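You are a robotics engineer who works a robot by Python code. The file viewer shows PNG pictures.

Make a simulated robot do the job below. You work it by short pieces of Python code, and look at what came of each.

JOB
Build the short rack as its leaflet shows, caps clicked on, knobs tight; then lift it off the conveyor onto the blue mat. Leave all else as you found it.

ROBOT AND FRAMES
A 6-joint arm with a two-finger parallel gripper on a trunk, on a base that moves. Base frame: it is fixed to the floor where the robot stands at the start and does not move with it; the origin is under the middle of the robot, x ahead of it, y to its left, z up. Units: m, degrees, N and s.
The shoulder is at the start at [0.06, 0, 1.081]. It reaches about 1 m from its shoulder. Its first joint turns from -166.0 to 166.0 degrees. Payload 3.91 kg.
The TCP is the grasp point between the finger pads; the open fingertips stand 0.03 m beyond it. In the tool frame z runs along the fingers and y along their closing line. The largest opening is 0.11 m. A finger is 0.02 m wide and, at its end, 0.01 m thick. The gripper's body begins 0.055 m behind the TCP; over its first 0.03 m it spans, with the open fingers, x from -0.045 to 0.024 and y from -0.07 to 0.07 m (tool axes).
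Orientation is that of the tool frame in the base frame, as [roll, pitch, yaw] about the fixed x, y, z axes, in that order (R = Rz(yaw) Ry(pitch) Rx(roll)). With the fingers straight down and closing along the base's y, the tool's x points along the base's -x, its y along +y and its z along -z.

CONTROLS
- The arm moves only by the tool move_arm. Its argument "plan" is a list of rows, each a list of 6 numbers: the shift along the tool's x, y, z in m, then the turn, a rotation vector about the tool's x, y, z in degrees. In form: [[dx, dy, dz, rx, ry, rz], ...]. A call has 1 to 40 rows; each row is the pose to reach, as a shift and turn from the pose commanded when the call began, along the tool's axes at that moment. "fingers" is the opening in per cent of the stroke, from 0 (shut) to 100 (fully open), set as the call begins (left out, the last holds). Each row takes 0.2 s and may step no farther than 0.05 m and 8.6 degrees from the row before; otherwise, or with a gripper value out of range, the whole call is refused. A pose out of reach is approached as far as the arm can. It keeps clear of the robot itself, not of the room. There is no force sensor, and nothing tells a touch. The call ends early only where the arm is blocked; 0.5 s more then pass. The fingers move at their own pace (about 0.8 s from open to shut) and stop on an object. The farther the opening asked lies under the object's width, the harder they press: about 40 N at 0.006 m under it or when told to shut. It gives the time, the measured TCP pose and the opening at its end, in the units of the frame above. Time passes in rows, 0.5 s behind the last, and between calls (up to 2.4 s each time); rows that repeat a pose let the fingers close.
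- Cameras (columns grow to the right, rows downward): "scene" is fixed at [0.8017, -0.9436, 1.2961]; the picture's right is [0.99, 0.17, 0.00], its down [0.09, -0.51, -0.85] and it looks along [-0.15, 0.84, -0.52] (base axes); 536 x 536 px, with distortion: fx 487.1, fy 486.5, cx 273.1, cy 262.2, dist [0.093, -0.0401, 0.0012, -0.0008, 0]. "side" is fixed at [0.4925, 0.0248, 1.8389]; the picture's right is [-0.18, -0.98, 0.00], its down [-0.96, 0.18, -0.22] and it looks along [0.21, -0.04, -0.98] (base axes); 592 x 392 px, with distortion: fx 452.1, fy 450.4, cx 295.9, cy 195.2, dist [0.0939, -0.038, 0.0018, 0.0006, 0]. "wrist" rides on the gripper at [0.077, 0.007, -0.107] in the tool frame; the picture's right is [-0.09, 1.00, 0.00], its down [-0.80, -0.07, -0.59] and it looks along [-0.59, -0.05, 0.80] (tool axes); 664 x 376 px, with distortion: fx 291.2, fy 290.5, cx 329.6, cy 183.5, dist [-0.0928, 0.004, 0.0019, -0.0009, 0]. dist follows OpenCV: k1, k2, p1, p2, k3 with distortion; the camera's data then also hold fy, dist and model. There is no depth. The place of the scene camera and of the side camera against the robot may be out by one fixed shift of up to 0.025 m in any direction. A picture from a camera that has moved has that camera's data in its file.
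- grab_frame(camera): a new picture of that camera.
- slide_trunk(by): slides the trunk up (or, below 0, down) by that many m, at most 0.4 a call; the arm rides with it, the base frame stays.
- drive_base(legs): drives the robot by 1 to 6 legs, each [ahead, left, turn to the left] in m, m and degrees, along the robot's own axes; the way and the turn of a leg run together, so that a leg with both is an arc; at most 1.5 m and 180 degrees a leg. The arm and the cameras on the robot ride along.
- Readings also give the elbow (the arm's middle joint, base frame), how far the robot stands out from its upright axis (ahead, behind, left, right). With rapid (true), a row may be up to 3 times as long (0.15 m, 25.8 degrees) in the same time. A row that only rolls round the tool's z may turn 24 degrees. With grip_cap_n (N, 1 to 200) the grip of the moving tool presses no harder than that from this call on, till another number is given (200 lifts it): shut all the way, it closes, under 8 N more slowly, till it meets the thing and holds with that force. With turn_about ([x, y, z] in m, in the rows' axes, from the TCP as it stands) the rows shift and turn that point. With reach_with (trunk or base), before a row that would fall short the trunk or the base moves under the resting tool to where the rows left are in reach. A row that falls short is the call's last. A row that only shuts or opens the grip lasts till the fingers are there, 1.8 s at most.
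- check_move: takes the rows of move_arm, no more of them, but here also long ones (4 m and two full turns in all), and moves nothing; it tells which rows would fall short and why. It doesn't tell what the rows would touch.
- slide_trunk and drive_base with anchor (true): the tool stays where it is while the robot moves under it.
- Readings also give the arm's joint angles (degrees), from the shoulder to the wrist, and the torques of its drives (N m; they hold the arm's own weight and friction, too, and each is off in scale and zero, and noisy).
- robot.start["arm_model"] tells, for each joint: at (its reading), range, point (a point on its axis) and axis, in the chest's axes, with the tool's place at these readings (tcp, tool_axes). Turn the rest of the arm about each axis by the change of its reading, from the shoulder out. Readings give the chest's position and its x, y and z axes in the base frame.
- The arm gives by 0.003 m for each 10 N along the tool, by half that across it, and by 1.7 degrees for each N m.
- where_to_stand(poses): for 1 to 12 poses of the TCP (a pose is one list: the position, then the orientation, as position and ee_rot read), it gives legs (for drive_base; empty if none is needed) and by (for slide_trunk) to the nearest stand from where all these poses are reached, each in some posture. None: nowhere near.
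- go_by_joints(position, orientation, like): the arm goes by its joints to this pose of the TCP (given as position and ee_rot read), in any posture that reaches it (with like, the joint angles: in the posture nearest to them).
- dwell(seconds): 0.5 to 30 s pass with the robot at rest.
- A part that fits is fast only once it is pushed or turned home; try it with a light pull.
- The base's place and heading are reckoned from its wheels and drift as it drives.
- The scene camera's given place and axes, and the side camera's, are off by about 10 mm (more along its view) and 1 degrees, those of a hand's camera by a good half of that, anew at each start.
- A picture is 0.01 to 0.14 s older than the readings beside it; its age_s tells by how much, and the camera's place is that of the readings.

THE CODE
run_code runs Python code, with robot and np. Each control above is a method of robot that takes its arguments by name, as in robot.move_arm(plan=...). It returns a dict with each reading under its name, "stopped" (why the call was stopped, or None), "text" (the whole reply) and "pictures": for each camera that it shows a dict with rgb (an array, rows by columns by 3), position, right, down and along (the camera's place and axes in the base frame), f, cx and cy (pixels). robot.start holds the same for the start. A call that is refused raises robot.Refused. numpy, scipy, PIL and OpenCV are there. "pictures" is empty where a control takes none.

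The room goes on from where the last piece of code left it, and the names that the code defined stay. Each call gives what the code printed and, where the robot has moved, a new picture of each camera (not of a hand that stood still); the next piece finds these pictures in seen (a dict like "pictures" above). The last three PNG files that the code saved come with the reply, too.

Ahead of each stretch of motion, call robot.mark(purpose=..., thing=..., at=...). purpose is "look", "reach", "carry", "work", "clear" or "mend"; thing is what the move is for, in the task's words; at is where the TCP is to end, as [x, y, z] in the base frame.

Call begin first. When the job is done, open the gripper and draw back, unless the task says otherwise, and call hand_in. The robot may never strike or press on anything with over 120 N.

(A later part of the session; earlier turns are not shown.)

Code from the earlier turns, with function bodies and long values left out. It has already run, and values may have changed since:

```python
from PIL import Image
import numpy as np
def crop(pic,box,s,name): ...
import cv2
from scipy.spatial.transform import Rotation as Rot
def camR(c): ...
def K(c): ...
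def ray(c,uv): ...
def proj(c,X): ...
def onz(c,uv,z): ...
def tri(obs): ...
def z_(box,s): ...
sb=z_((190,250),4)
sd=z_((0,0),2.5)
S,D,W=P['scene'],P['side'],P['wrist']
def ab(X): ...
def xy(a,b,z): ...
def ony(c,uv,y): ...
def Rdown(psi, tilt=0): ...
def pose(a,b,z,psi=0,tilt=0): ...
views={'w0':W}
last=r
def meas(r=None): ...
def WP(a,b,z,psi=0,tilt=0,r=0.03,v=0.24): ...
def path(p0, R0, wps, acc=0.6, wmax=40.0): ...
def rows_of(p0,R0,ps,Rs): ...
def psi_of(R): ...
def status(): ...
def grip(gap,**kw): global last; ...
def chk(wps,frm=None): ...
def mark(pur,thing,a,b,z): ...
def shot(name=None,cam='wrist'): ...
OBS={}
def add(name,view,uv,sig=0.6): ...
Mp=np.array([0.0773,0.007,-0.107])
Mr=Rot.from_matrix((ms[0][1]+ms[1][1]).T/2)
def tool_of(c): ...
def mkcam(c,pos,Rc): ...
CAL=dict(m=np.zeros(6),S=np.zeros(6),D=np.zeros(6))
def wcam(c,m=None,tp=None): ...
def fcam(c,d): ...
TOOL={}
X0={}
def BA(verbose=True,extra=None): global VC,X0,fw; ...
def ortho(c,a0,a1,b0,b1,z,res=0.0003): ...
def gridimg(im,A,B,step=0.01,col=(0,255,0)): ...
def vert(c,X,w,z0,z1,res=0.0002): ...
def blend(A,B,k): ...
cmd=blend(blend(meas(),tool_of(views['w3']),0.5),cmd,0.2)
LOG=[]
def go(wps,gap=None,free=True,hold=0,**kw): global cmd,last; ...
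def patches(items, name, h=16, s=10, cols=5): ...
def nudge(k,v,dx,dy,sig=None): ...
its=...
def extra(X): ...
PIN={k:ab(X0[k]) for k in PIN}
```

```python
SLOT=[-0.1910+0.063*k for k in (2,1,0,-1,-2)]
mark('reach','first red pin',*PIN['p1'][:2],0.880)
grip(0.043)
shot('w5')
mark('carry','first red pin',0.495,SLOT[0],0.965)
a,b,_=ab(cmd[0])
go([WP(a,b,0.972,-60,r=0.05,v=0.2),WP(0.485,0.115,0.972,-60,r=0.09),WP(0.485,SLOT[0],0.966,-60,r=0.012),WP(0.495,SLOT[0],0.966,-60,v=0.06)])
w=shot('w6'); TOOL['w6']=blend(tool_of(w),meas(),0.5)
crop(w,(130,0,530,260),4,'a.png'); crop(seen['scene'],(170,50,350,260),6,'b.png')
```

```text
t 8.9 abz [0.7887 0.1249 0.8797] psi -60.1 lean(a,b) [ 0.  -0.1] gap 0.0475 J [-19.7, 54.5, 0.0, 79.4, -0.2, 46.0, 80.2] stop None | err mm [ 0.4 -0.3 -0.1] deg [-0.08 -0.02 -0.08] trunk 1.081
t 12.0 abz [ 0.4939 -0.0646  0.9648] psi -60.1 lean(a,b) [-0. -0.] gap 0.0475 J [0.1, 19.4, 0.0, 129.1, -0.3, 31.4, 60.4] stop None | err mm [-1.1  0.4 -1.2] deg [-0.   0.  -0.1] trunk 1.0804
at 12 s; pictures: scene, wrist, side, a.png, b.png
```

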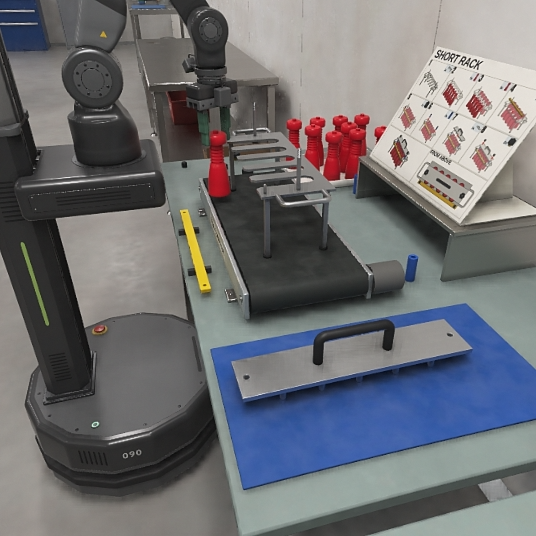

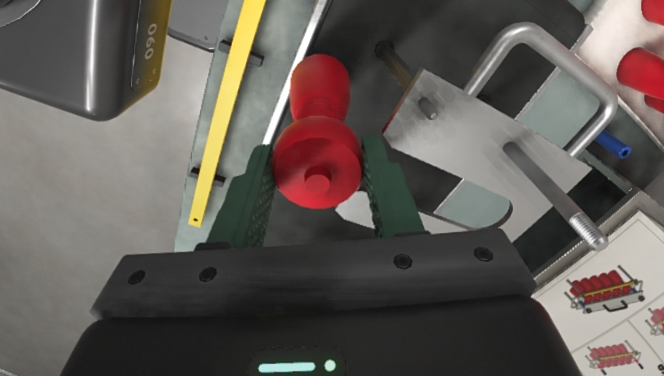

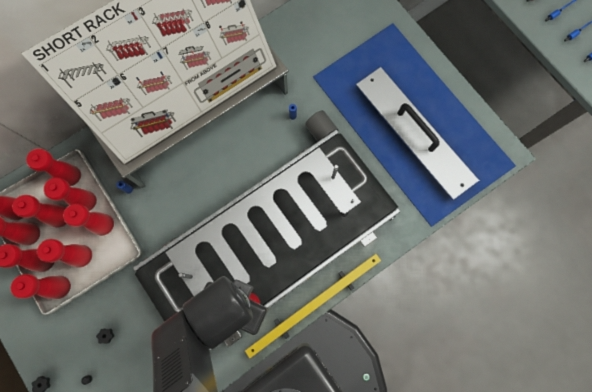

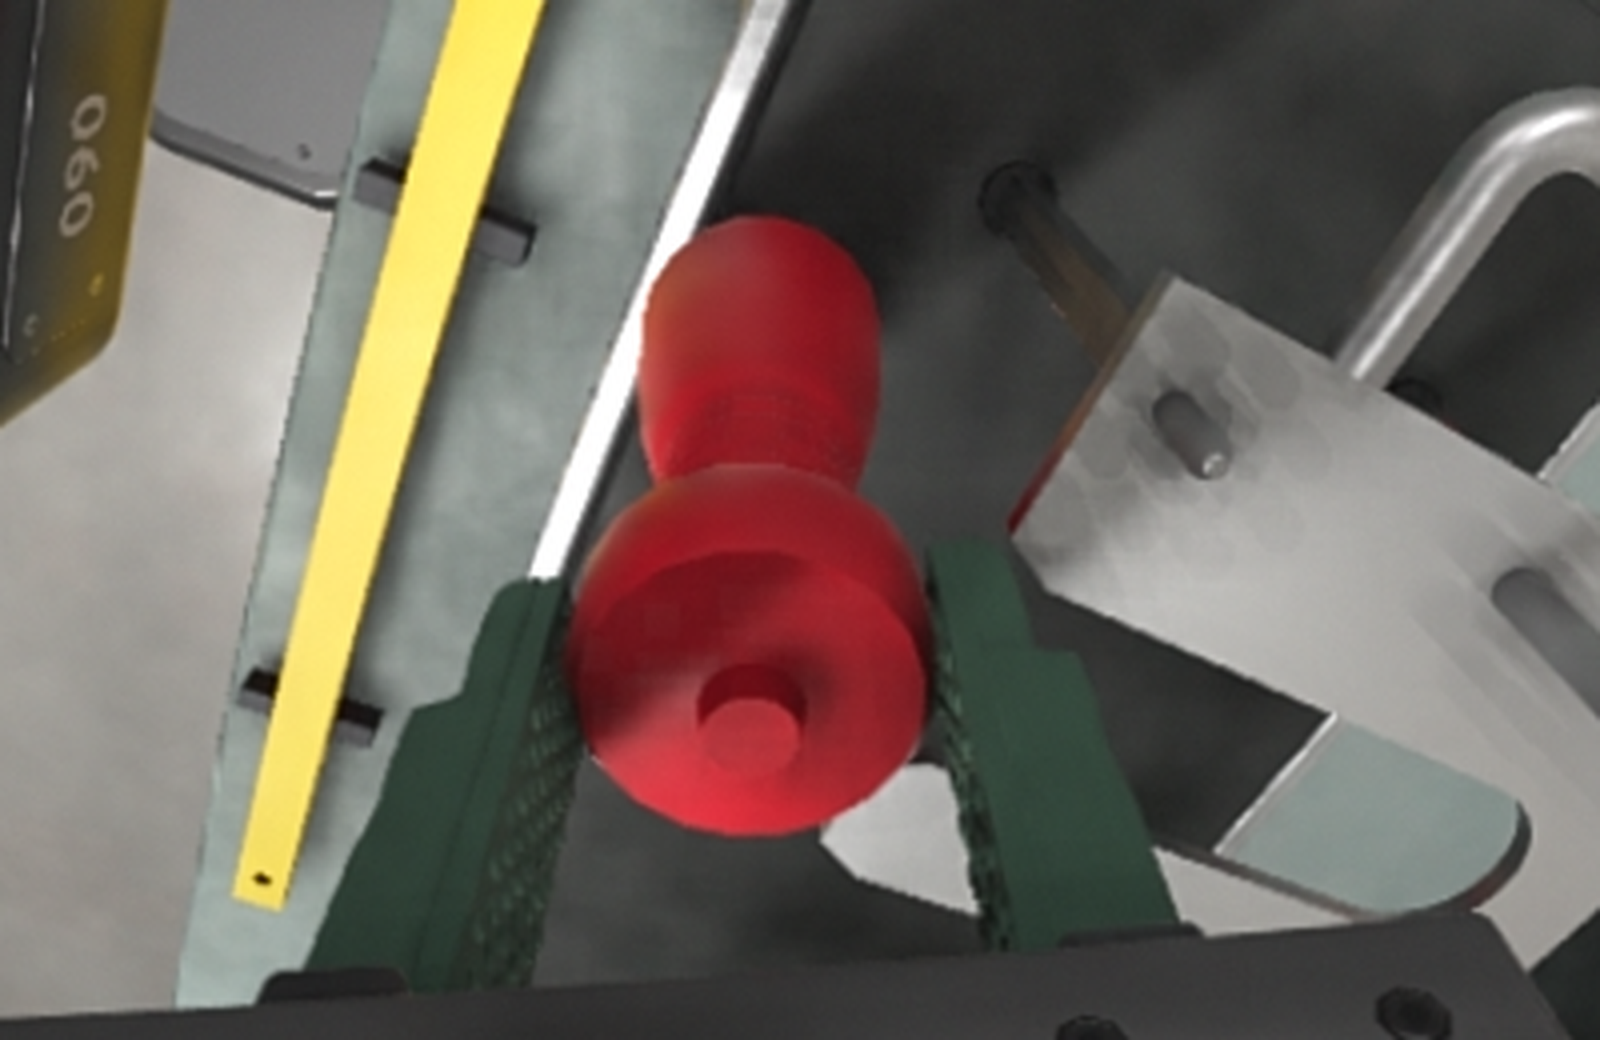

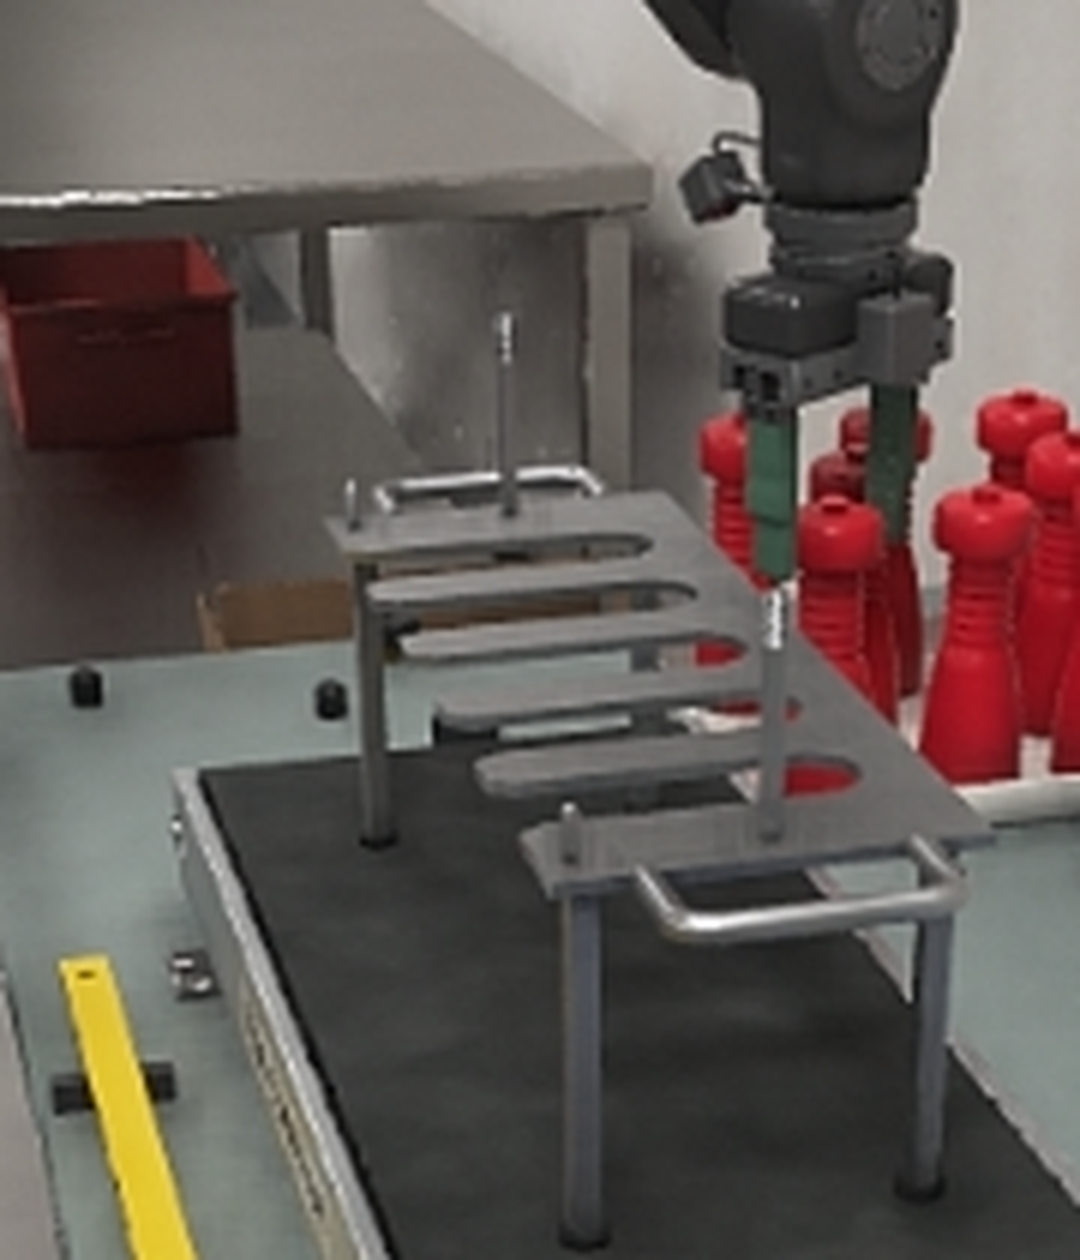

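```python
q6=z_((130,0),4)
for k,uv in dict(rackc3=q6(1173,277),pinF=q6(1214,464),barhole_near=q6(262,879),rodtopF=(601,243),spacerF=(626,153)).items(): add(k,'w6',uv,0.7)
patches([(k,views['w6'],OBS[k]['w6'][0]) for k in OBS if 'w6' in OBS[k]],'a.png')
c=wcam(views['w6'],tp=TOOL['w6'])
for k in OBS:
    if 'w6' in OBS[k]: print(k,proj(c,X0[k])[0]-OBS[k]['w6'][0])
def inhand(uv,zt):
    c=wcam(W,tp=(np.zeros(3),Rot.identity())); return onz(c,uv,zt)
print('nub in tool',inhand(q6(751,736),0.0047))
Image.fromarray(gridimg(*ortho(c,0.46,0.68,-0.14,0.02,0.9238,0.0002))).save('b.png')
```

```text
barhole_near [ 0.712  -0.0237]
rodtopF [0.2033 2.0395]
pinF [ 4.5448 -1.4526]
rackc3 [ 2.4468 -1.1308]
spacerF [-2.1084 -0.7172]
nub in tool [-0.001  -0.0001  0.0047]
at 12 s; pictures: a.png, b.png
```

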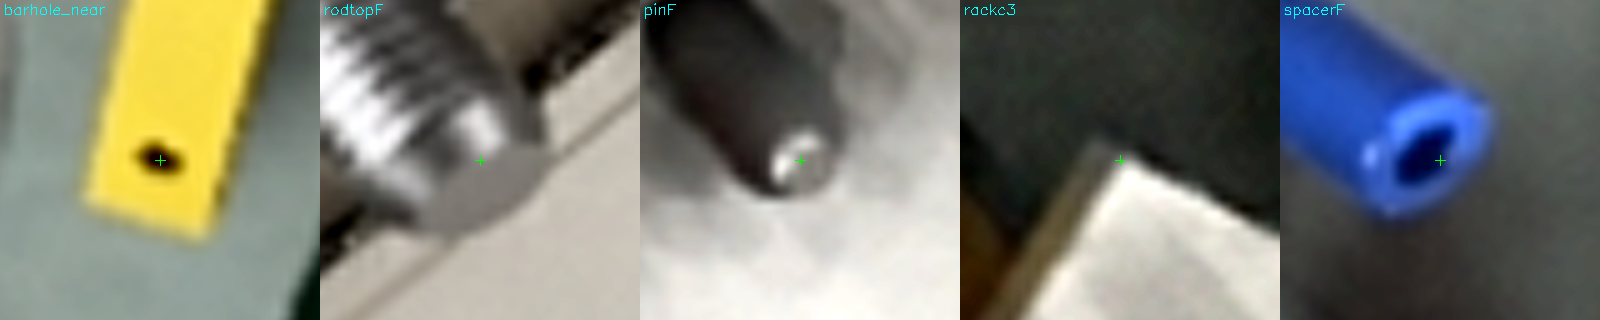

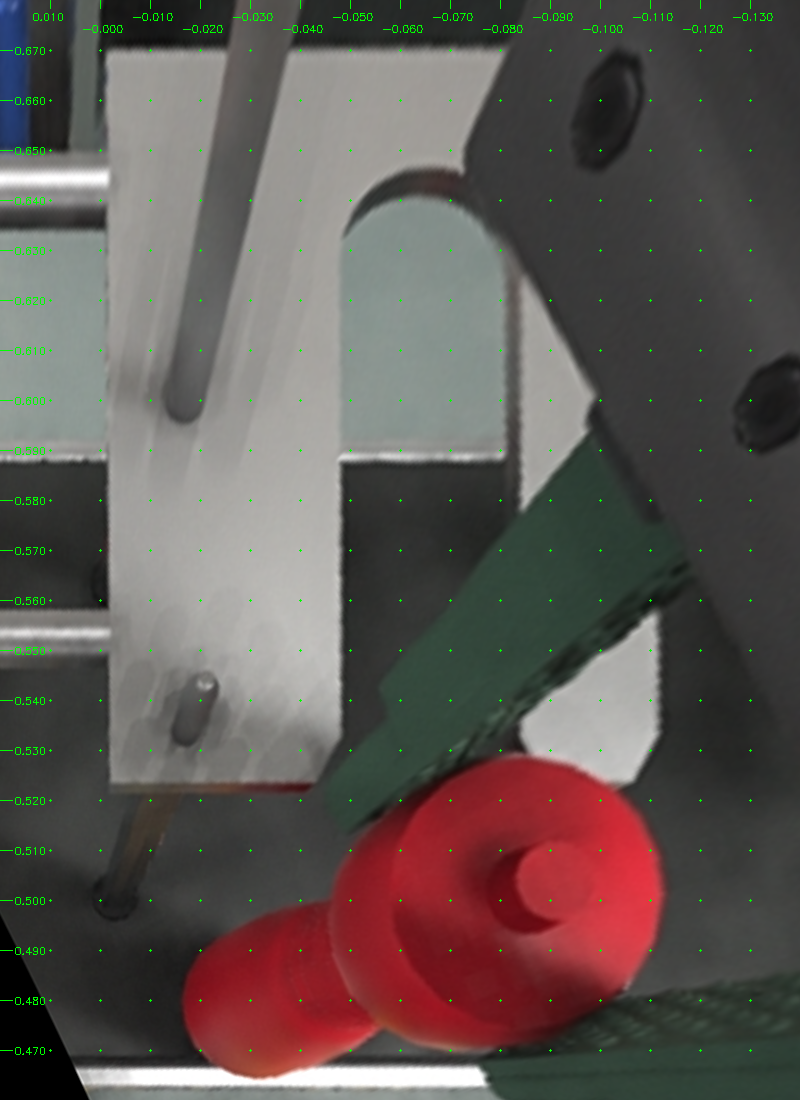

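```python
nudge('rodtopF','w6',0,2.5); nudge('spacerF','w6',-1.3,-.7); nudge('pinF','w6',.3,.5)
BA(False,extra); PIN={k:ab(X0[k]) for k in PIN}
for k in ('rackc1','rackc2','rackc3','rackc4','rodtopN','rodtopF','pinN','pinF','p2'): print(k,ab(X0[k]))
print('back edge',ab(onz(VC['D'],sd(5,445),0.719)),ab(onz(VC['D'],sd(215,318),0.719)),ab(onz(VC['D'],sd(715,5),0.719)))
print('leaflet',[ab(tri([(VC['S'],z_((360,30),6)(*u)),(VC['D'],z_((10,0),5)(*v))])[0]) for u,v in (((463,97),(57,264)),((57,757),(573,818)),((601,1160),(1333,330)))])
mark('carry','first red pin',0.628,-0.065,0.9565)
go([WP(0.628,-0.0649,0.964,-60,r=0.006,v=0.10),WP(0.628,-0.0649,0.9565,-60,v=0.04)])
shot('w7')
mark('clear','first red pin',0.628,-0.065,0.995)
grip(0.066)
shot('w8')
a,b,_=PIN['p2']
mark('reach','second red pin',a,b,0.880)
go([WP(0.628,-0.0649,0.998,-60,r=0.012,v=0.15),WP(0.72,0.02,0.998,-60,r=0.06),WP(a,b,0.94,-60,r=0.028),WP(a,b,0.880,-60,v=0.13)])
shot('w9')
crop(views['w7'],(130,0,530,260),3,'a.png');crop(views['w8'],(130,0,530,260),3,'b.png')
```

```text
cost 24.398393984661375 190 mount [ 5.2054  3.4283 -0.619 ] [-1.0433 -0.4215 -0.0923] sd [0.4365 0.3823 0.8112] [0.0982 0.1299 0.1176] fing [-0.0758 -0.0003]
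S [-0.0004  0.0135 -0.0089] [-0.2291  0.0874  0.142 ] D [-0.0221  0.0167 -0.005 ] [-0.0168 -0.2846  0.3901] g [ 0.001  -0.0011  0.003 ]
rackc1 [ 0.6698 -0.381   0.9239]
rackc2 [ 0.6694 -0.0013  0.9239]
rackc3 [ 0.5235 -0.002   0.924 ]
rackc4 [ 0.525  -0.3818  0.9239]
rodtopN [ 0.6    -0.3658  1.0038]
rodtopF [ 0.5991 -0.0164  1.0038]
pinN [ 0.5351 -0.3663  0.9427]
pinF [ 0.5336 -0.0166  0.9427]
p2 [0.8642 0.122  0.875 ]
back edge [1.1088 0.2607 0.719 ] [1.1106 0.0286 0.719 ] [ 1.1152 -0.6024  0.719 ]
leaflet [array([ 1.0611, -0.0171,  1.1033]), array([ 0.9128, -0.0183,  0.8427]), array([ 0.9141, -0.4369,  0.8444])]
t 14.0 abz [ 0.6289 -0.0653  0.9563] psi -60.1 lean(a,b) [-0.  -0.1] gap 0.0475 J [0.1, 32.1, 0.0, 108.3, -0.1, 39.6, 60.3] stop None | err mm [ 0.9 -0.4 -0.2] deg [-0.14  0.04 -0.1 ] trunk 1.0805
t 14.9 abz [ 0.6312 -0.0644  0.9566] psi -60.0 lean(a,b) [-0.   0.1] gap 0.0624 J [0.2, 32.1, 0.0, 108.1, 0.1, 39.7, 60.0] stop stopped in row 1: the arm was blocked; the commanded pose is now the measured one | err mm [3.  0.6 0.1] deg [0.12 0.04 0.02] trunk 1.0804
t 18.5 abz [0.8669 0.1224 0.8798] psi -60.0 lean(a,b) [-0.2 -0.1] gap 0.0624 J [-17.0, 61.5, 0.0, 62.8, 0.0, 55.9, 77.3] stop None | err mm [ 2.7  0.4 -0.2] deg [-0.1   0.17  0.  ] trunk 1.0794
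at 18 s; pictures: scene, wrist, side, a.png, b.png
```

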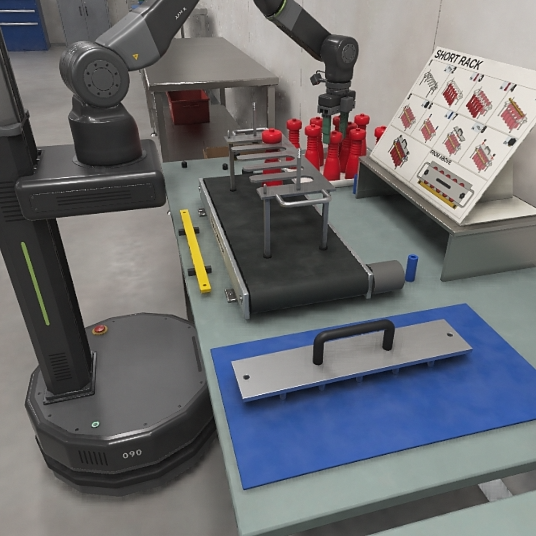

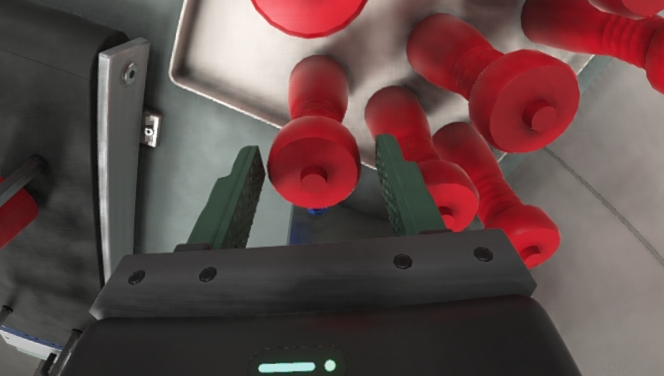

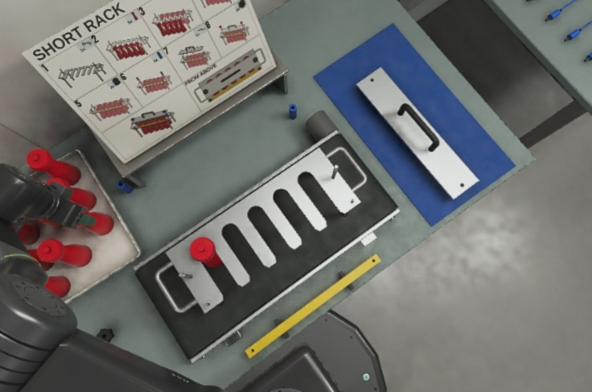

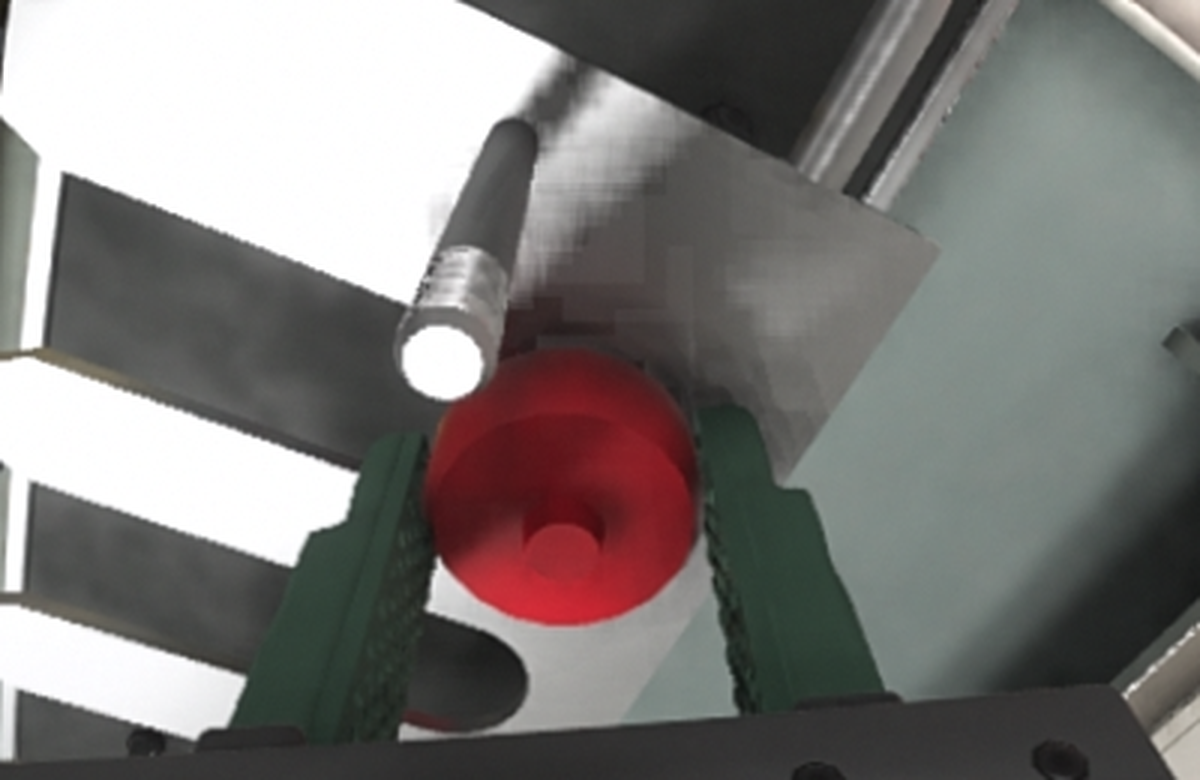

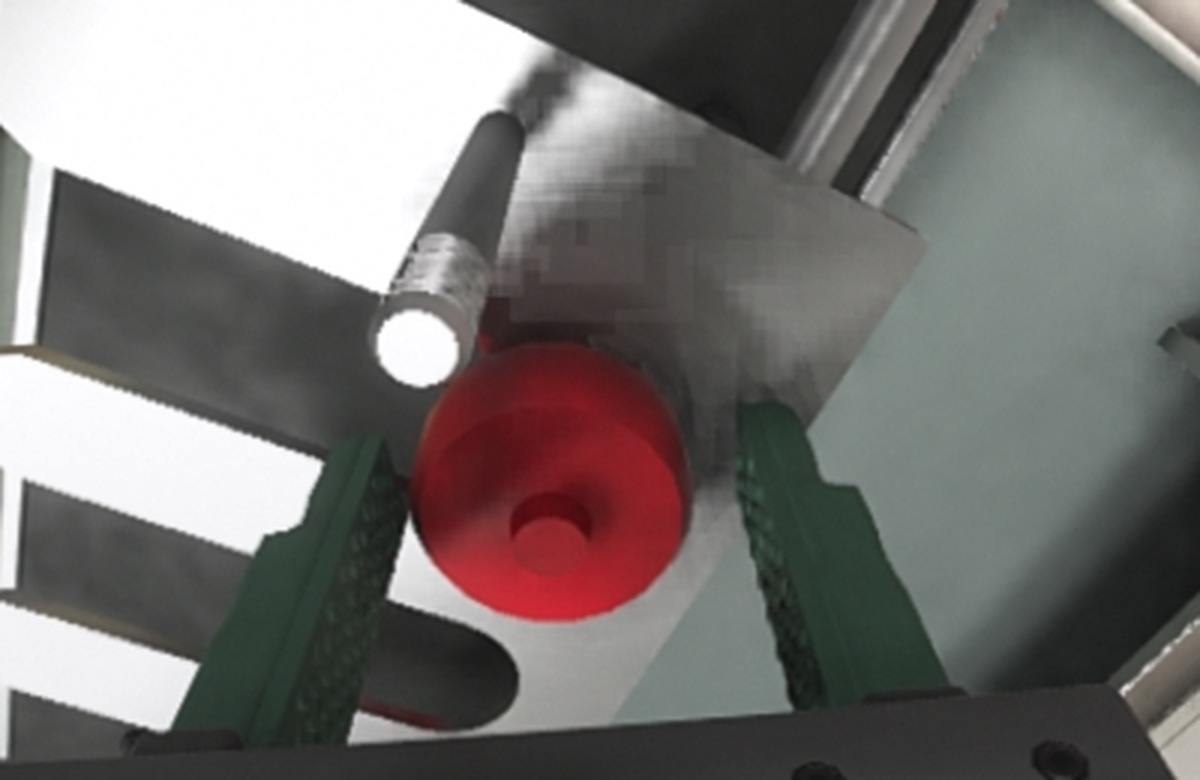

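```python
def cur(cam):
    pic=robot.grab_frame(camera=cam)['pictures'][cam]
    return fcam(pic,CAL['S' if cam=='scene' else 'D'])
Sn,Dn=cur('scene'),cur('side')
def flow(c0,c1,uv,h=8):
    a=cv2.cvtColor(c0['rgb'],cv2.COLOR_RGB2GRAY);b=cv2.cvtColor(c1['rgb'],cv2.COLOR_RGB2GRAY)
    p,st,e=cv2.calcOpticalFlowPyrLK(a,b,np.float32([uv]),None,winSize=(2*h+1,2*h+1),maxLevel=1); return p[0]-np.float32(uv)
for k in ('rackc3','rackc4','rackc1','rodtopN','rodtopF'): print(k,flow(D,Dn,OBS[k]['D'][0]),flow(S,Sn,OBS[k]['S'][0]))
print([ (l['joint torques']) for c,l in LOG])
for v in ('w7','w8'): print(v,ab(tool_of(views[v])[0]))
Image.fromarray(np.hstack([gridimg(*ortho(wcam(views[v]),0.54,0.70,-0.13,0.01,0.9239,0.0002)) for v in ('w7','w8')])).save('a.png')
Image.fromarray(np.vstack([np.array(Image.fromarray(views[v]['rgb']).crop((225,115,425,195)).resize((1600,640),Image.LANCZOS)) for v in ('w7','w8')])).save('b.png')
crop(Sn,(250,85,370,165),12,'c.png')
```

```text
rackc3 [ 0.0871 -0.0528] [-0.1116 -0.0209]
rackc4 [-0.0008 -0.0185] [ 0.0642 -0.1489]
rackc1 [0.0232 0.0267] [-0.106  -0.0517]
rodtopN [0.0128 0.0357] [1.062 0.42 ]
rodtopF [0.076  0.0247] [ 0.1762 -0.516 ]
[[-0.21, -29.39, -0.41, -5.61, -0.54, 0.0, 0.08], [-0.7, -11.16, -0.36, -3.93, -0.53, 0.01, 0.19], [0.35, -17.0, -0.4, -6.66, -0.73, -1.04, 0.15], [0.28, -33.56, -0.76, -6.52, -0.72, -0.04, 0.13]]
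w7 [ 0.6281 -0.064   0.958 ]
w8 [ 0.6306 -0.0634  0.9578]
at 18 s; pictures: a.png, b.png, c.png
```

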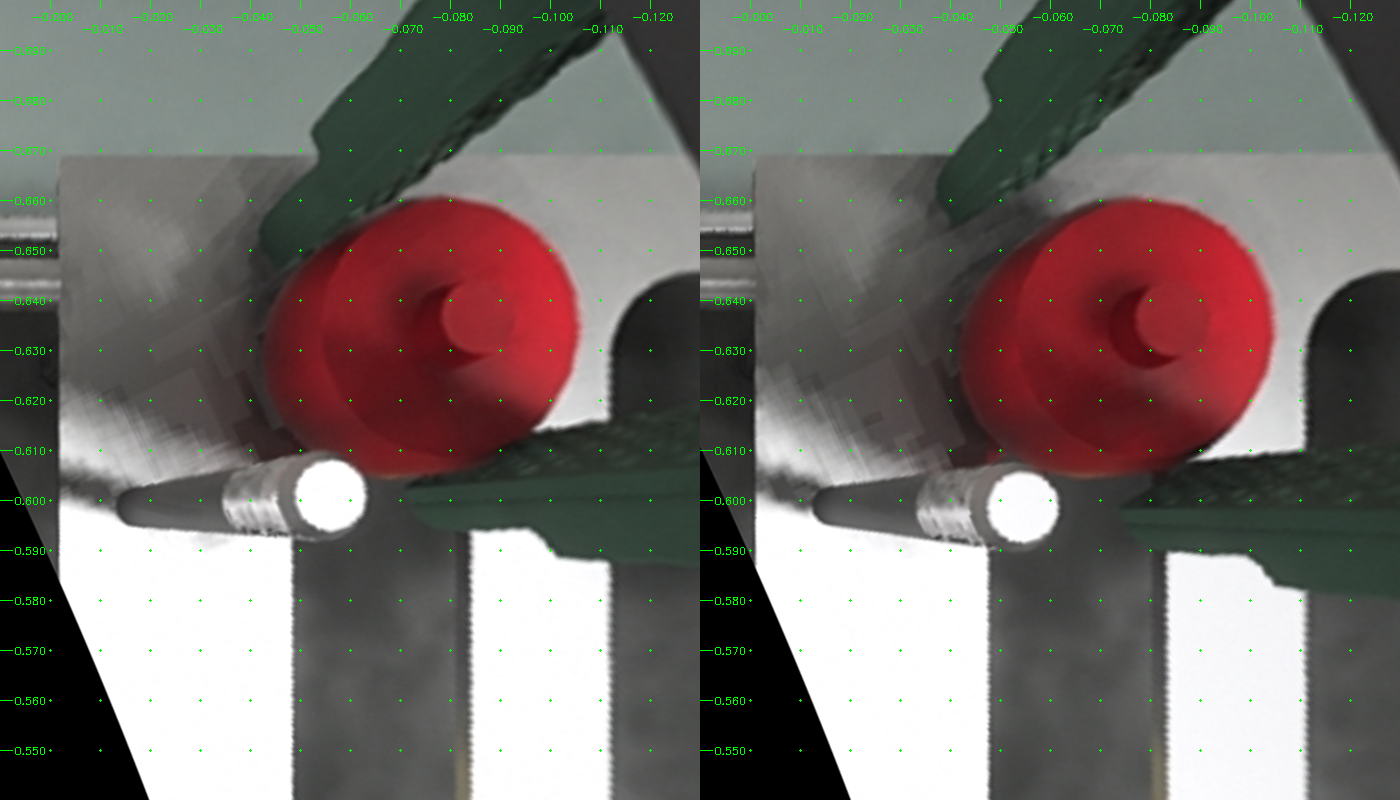

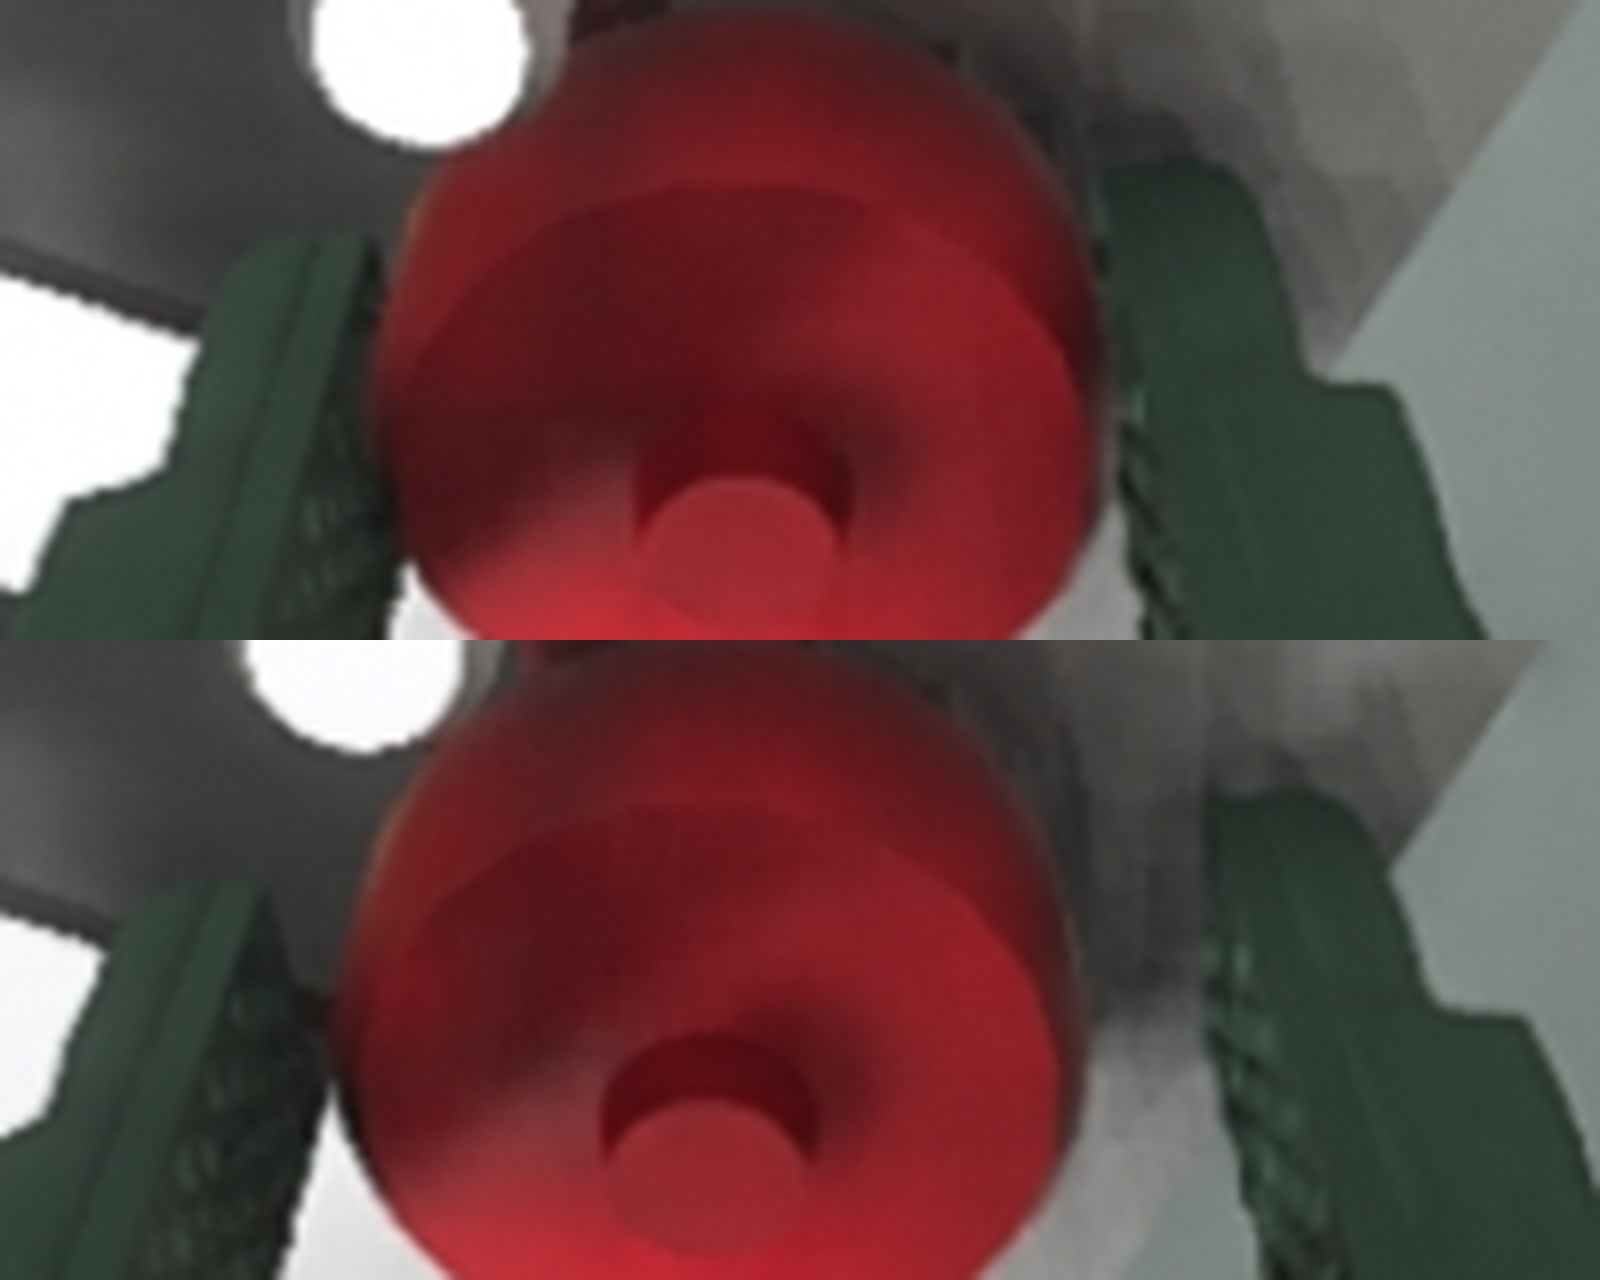

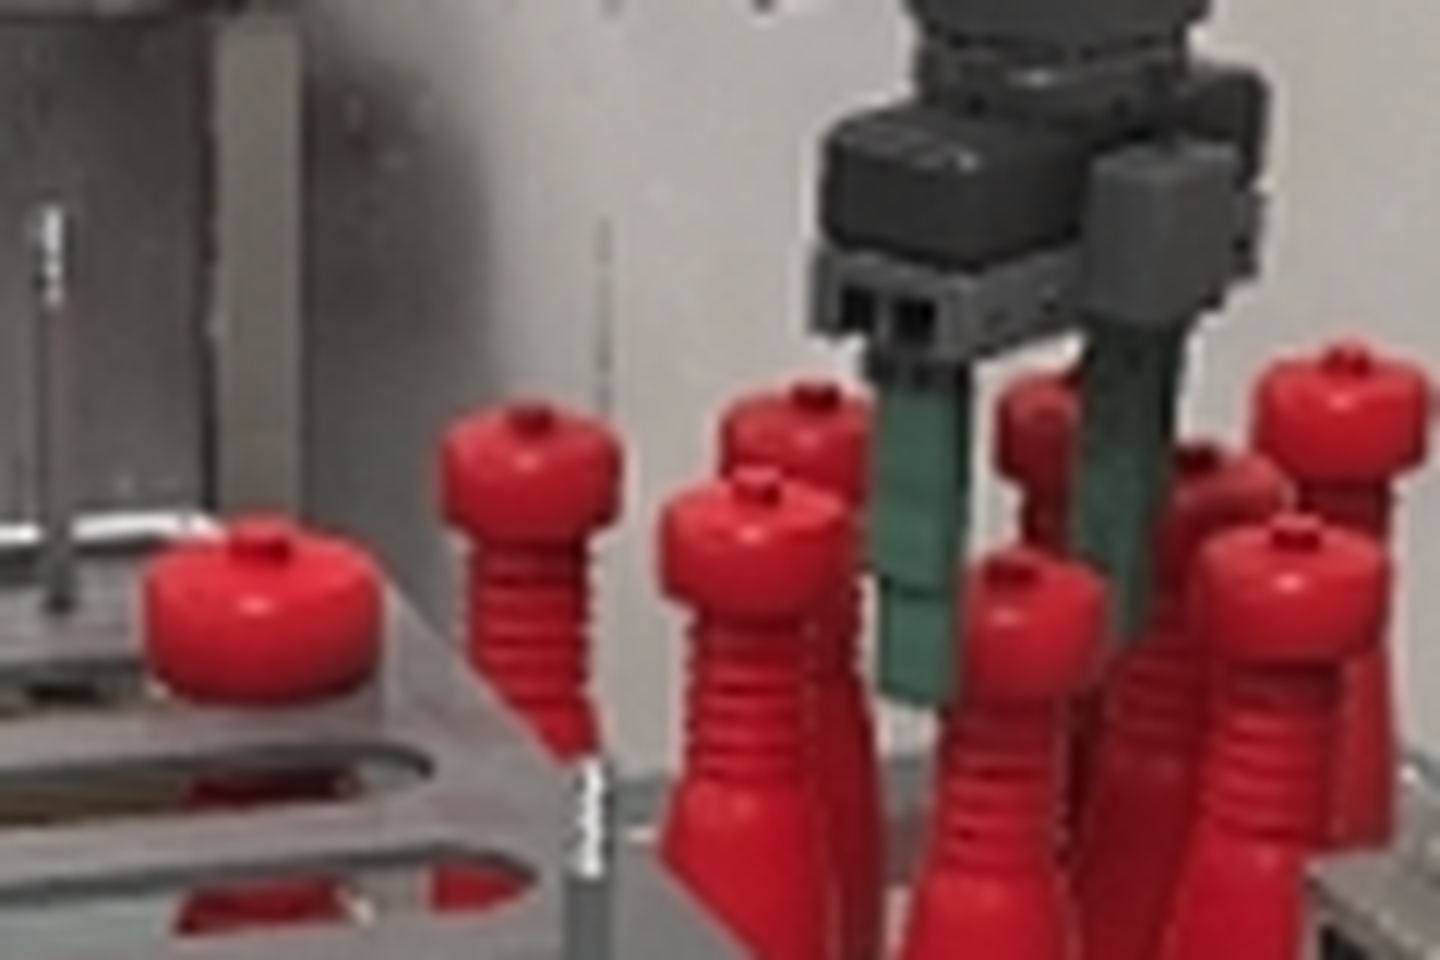

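```python
h1,h2=ab(X0['plhole1']),ab(X0['plhole2']); ax=(h2-h1)[:2]/np.linalg.norm((h2-h1)[:2]); ctr=(h1+h2)[:2]/2
for u in [(372,597),(527,560),(678,527),(822,497),(962,467)]:
    X=ab(onz(VC['S'],sb(*u),0.7225))[:2]-ctr; print(np.round([X@ax,X@[-ax[1],ax[0]]],4))
print(np.linalg.norm(h2-h1))
w=views['w9']; print('w9',ab(tool_of(w)[0]),ab(meas()[0]),'nub tool',inhand((314,183.5),0.0047))
patches([('w9',w,(314,183.5)),('w5',views['w5'],(317.4,183.6)),('w6',views['w6'],(317.4,183.6)),('w7',views['w7'],(317.4,183.6))],'a.png',h=20,s=8,cols=4)
for v in ('w4','w6','w7','w9'):
    i=dict(w4=0,w6=1,w7=2,w9=3)[v]; p,R=meas(LOG[i][1]); pc,Rc=tool_of(views[v]); print(v,np.round(R.inv().apply(pc-p)*1000,1),np.round((R.inv()*Rc).as_rotvec(degrees=True),2))
crop(S,(240,340,480,410),7,'b.png')
```

```text
[-0.1264 -0.0305]
[-0.0633 -0.0297]
[ 0.0002 -0.03  ]
[ 0.0625 -0.0309]
[ 0.1253 -0.0311]
0.34954767591554325
w9 [0.8669 0.1242 0.8799] [0.8669 0.1224 0.8798] nub tool [-0.0008 -0.0017  0.0047]
w4 [ 0.3 -0.5 -0.4] [ 0.15 -0.12  0.13]
w6 [ 1.1 -1.4 -0. ] [ 0.21 -0.15  0.08]
w7 [ 1.5  0.  -1.7] [0.17 0.13 0.15]
w9 [ 1.6  0.9 -0.1] [0.18 0.06 0.2 ]
at 18 s; pictures: a.png, b.png
```

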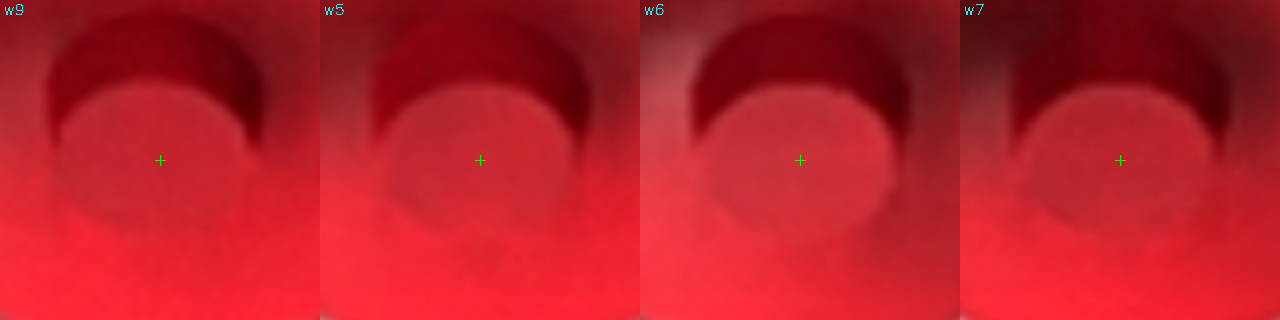

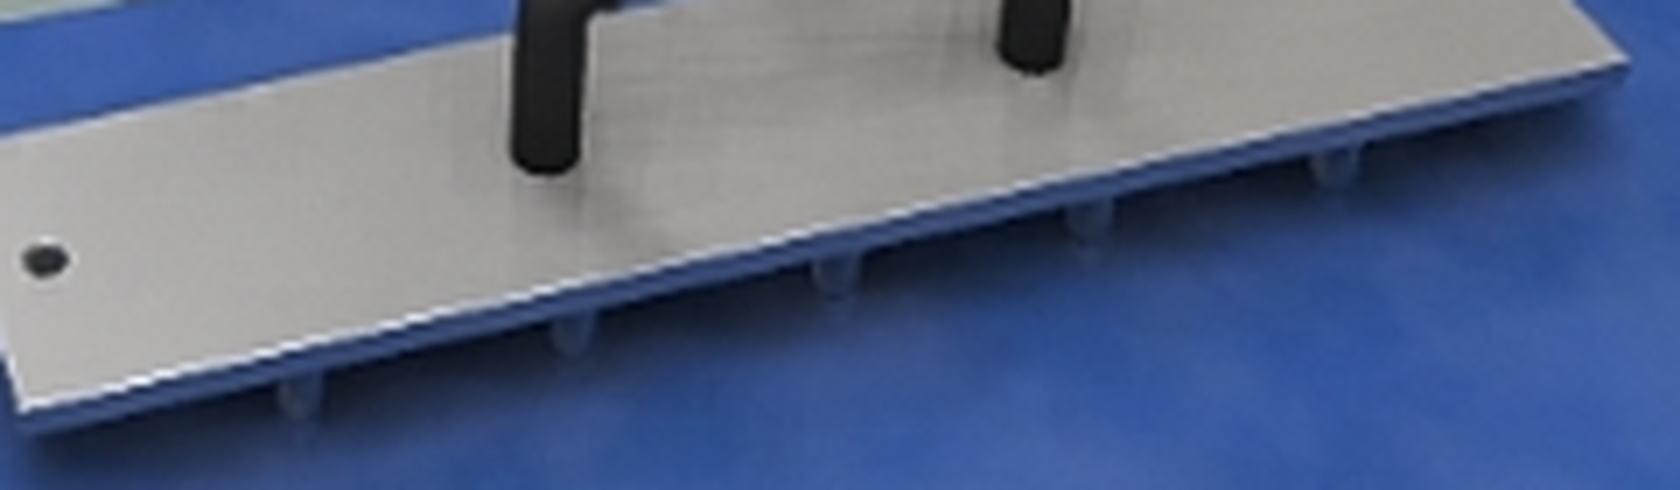

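```python
RD={'w0':robot.start,'w4':LOG[0][1],'w6':LOG[1][1],'w7':LOG[2][1],'w9':LOG[3][1]}
def remount():
    global Mp,Mr
    L=[(meas(r),views[v]) for v,r in RD.items()]
    Mr=Rot.concatenate([R.inv()*Rot.from_matrix(camR(c).T) for (p,R),c in L]).mean()
    m=np.mean([R.inv().apply(c['position']-p) for (p,R),c in L],0); Mp=np.clip(m,[0.0765,0.0065,-0.1075],[0.0775,0.0075,-0.1065]); print('Mp',m,Mp)
    for v,r in RD.items(): TOOL[v]=blend(tool_of(views[v]),meas(r),0.6)
remount()
q7=z_((130,0),3)
add('rodtopF','w7',q7(442,362));add('rackc2','w7',q7(941,250));add('p2','w9',(313.3,183.3));add('p6','w9',(543,119),1.0)
BA(False,extra); PIN={k:ab(X0[k]) for k in PIN}
for k in ('rackc1','rackc2','rackc3','rackc4','rodtopN','rodtopF','pinN','pinF','p2','p5'): print(k,ab(X0[k]))
def grip(gap,**kw):
    global last,cmd
    last=robot.move_arm(plan=[[0,0,0,0,0,0]],fingers=float(np.clip(gap/0.11*100,0,100)),**kw); status(); print('   tq',last['joint torques'])
    if last['stopped']: cmd=meas(); raise RuntimeError('stopped')
    return last
cmd=TOOL['w9']; print(ab(cmd[0]))
a,b,_=PIN['p2']
mark('mend','second red pin',a,b,0.883)
go([WP(a,b,0.883,-60,v=0.05)])
mark('reach','second red pin',a,b,0.883)
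grip(0.043)
w=shot('w10')
patches([('w10',w,(317.4,180))],'a.png',h=20,s=8,cols=1)
```

```text
Mp [ 0.0783  0.0074 -0.1074] [ 0.0775  0.0074 -0.1074]
cost 27.264500518332945 198 mount [ 5.1393  3.6691 -0.2151] [-1.0338 -0.4338 -0.0588] sd [0.4263 0.3637 0.8159] [0.0931 0.1237 0.109 ] fing [-0.0749 -0.0004]
S [-0.0012  0.0128 -0.0089] [-0.2431  0.0767  0.0833] D [-0.0223  0.0169 -0.0052] [-0.0264 -0.3032  0.3311] g [ 0.0007 -0.0005  0.0034]
rackc1 [ 0.6698 -0.3814  0.9234]
rackc2 [ 0.6695 -0.0021  0.9233]
rackc3 [ 0.5239 -0.0021  0.9234]
rackc4 [ 0.525  -0.382   0.9234]
rodtopN [ 0.5999 -0.366   1.0035]
rodtopF [ 0.5993 -0.0165  1.0035]
pinN [ 0.535  -0.3664  0.9423]
pinF [ 0.534  -0.0167  0.9424]
p2 [0.8651 0.1216 0.8744]
p5 [0.8283 0.2012 0.8744]
[0.8669 0.1231 0.8796]
t 19.1 abz [0.8661 0.1216 0.8838] psi -60.0 lean(a,b) [-0.1 -0. ] gap 0.0624 J [-17.0, 60.8, 0.0, 63.4, 0.0, 55.9, 77.3] stop None | err mm [ 1.  -0.   0.8] deg [-0.05  0.09  0.  ] trunk 1.0794
t 20.1 abz [0.8644 0.1202 0.8836] psi -60.2 lean(a,b) [ 0.  -0.2] gap 0.0476 J [-17.0, 60.8, 0.0, 63.6, -0.3, 55.5, 77.5] stop None | err mm [-0.9 -1.4  0.4] deg [-0.21 -0.03 -0.2 ] trunk 1.0794
   tq [-0.42, -33.03, -0.51, -7.08, -0.73, 0.09, 0.17]
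at 20 s; pictures: scene, wrist, side, a.png
```

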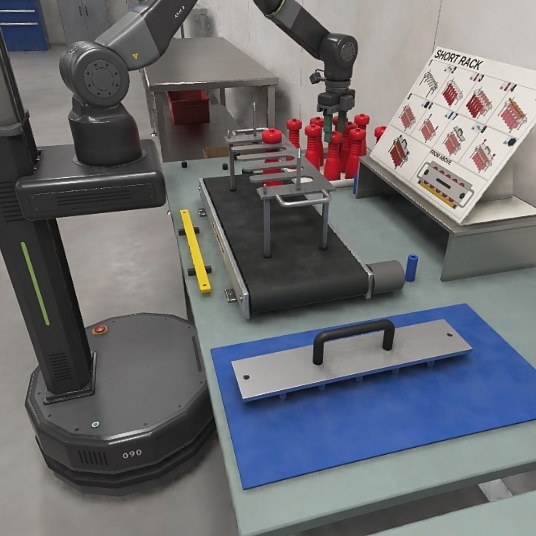

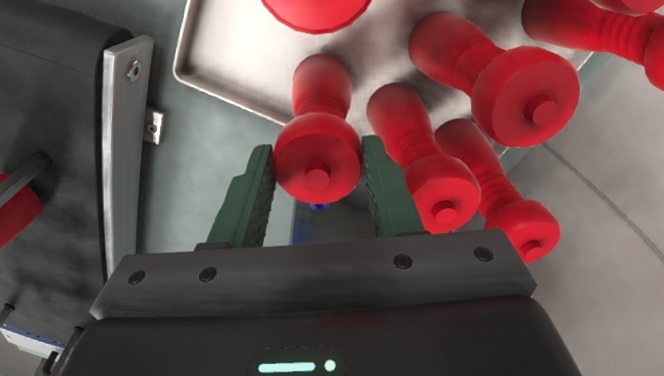

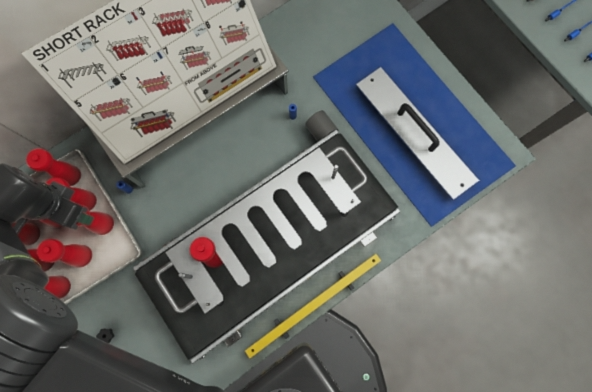

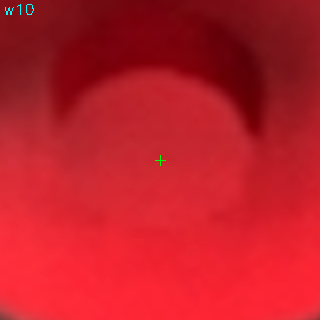

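```python
SLOT=[-0.1915+0.063*k for k in (2,1,0,-1,-2)]
TPL=views['w10']['rgb'][158:192,300:335,0].astype(np.float32); T0=np.array([317.1-300,178.3-158])
def subpk(m):
    y,x=np.unravel_index(m.argmax(),m.shape); y=min(max(y,1),m.shape[0]-2);x=min(max(x,1),m.shape[1]-2)
    f=lambda a,b,c:0.5*(a-c)/(a-2*b+c)
    return np.array([x+f(*m[y,x-1:x+2]),y+f(*m[y-1:y+2,x])]),m[y,x]
def nub(w):
    m=cv2.matchTemplate(w['rgb'][146:204,288:347,0].astype(np.float32),TPL,cv2.TM_CCOEFF_NORMED); p,s=subpk(m)
    uv=p+[288,146]+T0; off=inhand(uv,0.0088); print('   nub',np.round(uv,1),'score %.2f'%s,'tool mm',np.round(off*1000,1)); assert s>0.7 and np.abs(off[:2]).max()<0.005
    return off
def place_pin(name,slot,a_t,psi,via=[]):
    off=nub(shot()); o=ab(Rdown(psi).apply([off[0],off[1],0])); at,bt=a_t-o[0],SLOT[slot]-o[1]
    a,b,_=ab(cmd[0]); ps0=psi_of(cmd[1])
    mark('carry',name,at,bt,0.960)
    go([WP(a,b,0.975,ps0,r=0.05,v=0.2)]+via+[WP(0.483,0.095,0.975,psi,r=0.075),WP(0.483,bt,0.968,psi,r=0.02),WP(at,bt,0.966,psi,r=0.006,v=0.11),WP(at,bt,0.9598,psi,v=0.04)])
    print('   tq',last['joint torques']); w=shot('pl_'+name); RD['pl_'+name]=last
    mark('clear',name,at,bt,1.0)
    grip(0.064)
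    return w
w=place_pin('second red pin',1,0.6270,-60)
crop(w,(130,0,530,260),3,'a.png')
```

```text
nub [317.1 178.3] score 1.00 tool mm [-0.8 -0.2  8.8]
t 25.2 abz [ 0.626  -0.1297  0.9602] psi -60.1 lean(a,b) [0.1 0. ] gap 0.0476 J [9.9, 32.7, 0.0, 106.0, 0.1, 41.2, 50.3] stop None | err mm [-0.7 -2.   0.4] deg [ 0.05 -0.09 -0.1 ] trunk 1.0805
   tq [0.47, -16.96, -0.33, -4.42, -0.42, -0.03, 0.18]
t 26.5 abz [ 0.6259 -0.1304  0.96  ] psi -60.1 lean(a,b) [0.2 0.1] gap 0.0635 J [10.0, 32.8, 0.0, 106.1, 0.2, 41.0, 50.2] stop None | err mm [-0.7 -2.2  0.1] deg [ 0.09 -0.15 -0.07] trunk 1.0804
   tq [-0.14, -19.84, -0.45, -4.9, -0.52, 0.04, 0.13]
at 27 s; pictures: scene, wrist, side, a.png
```

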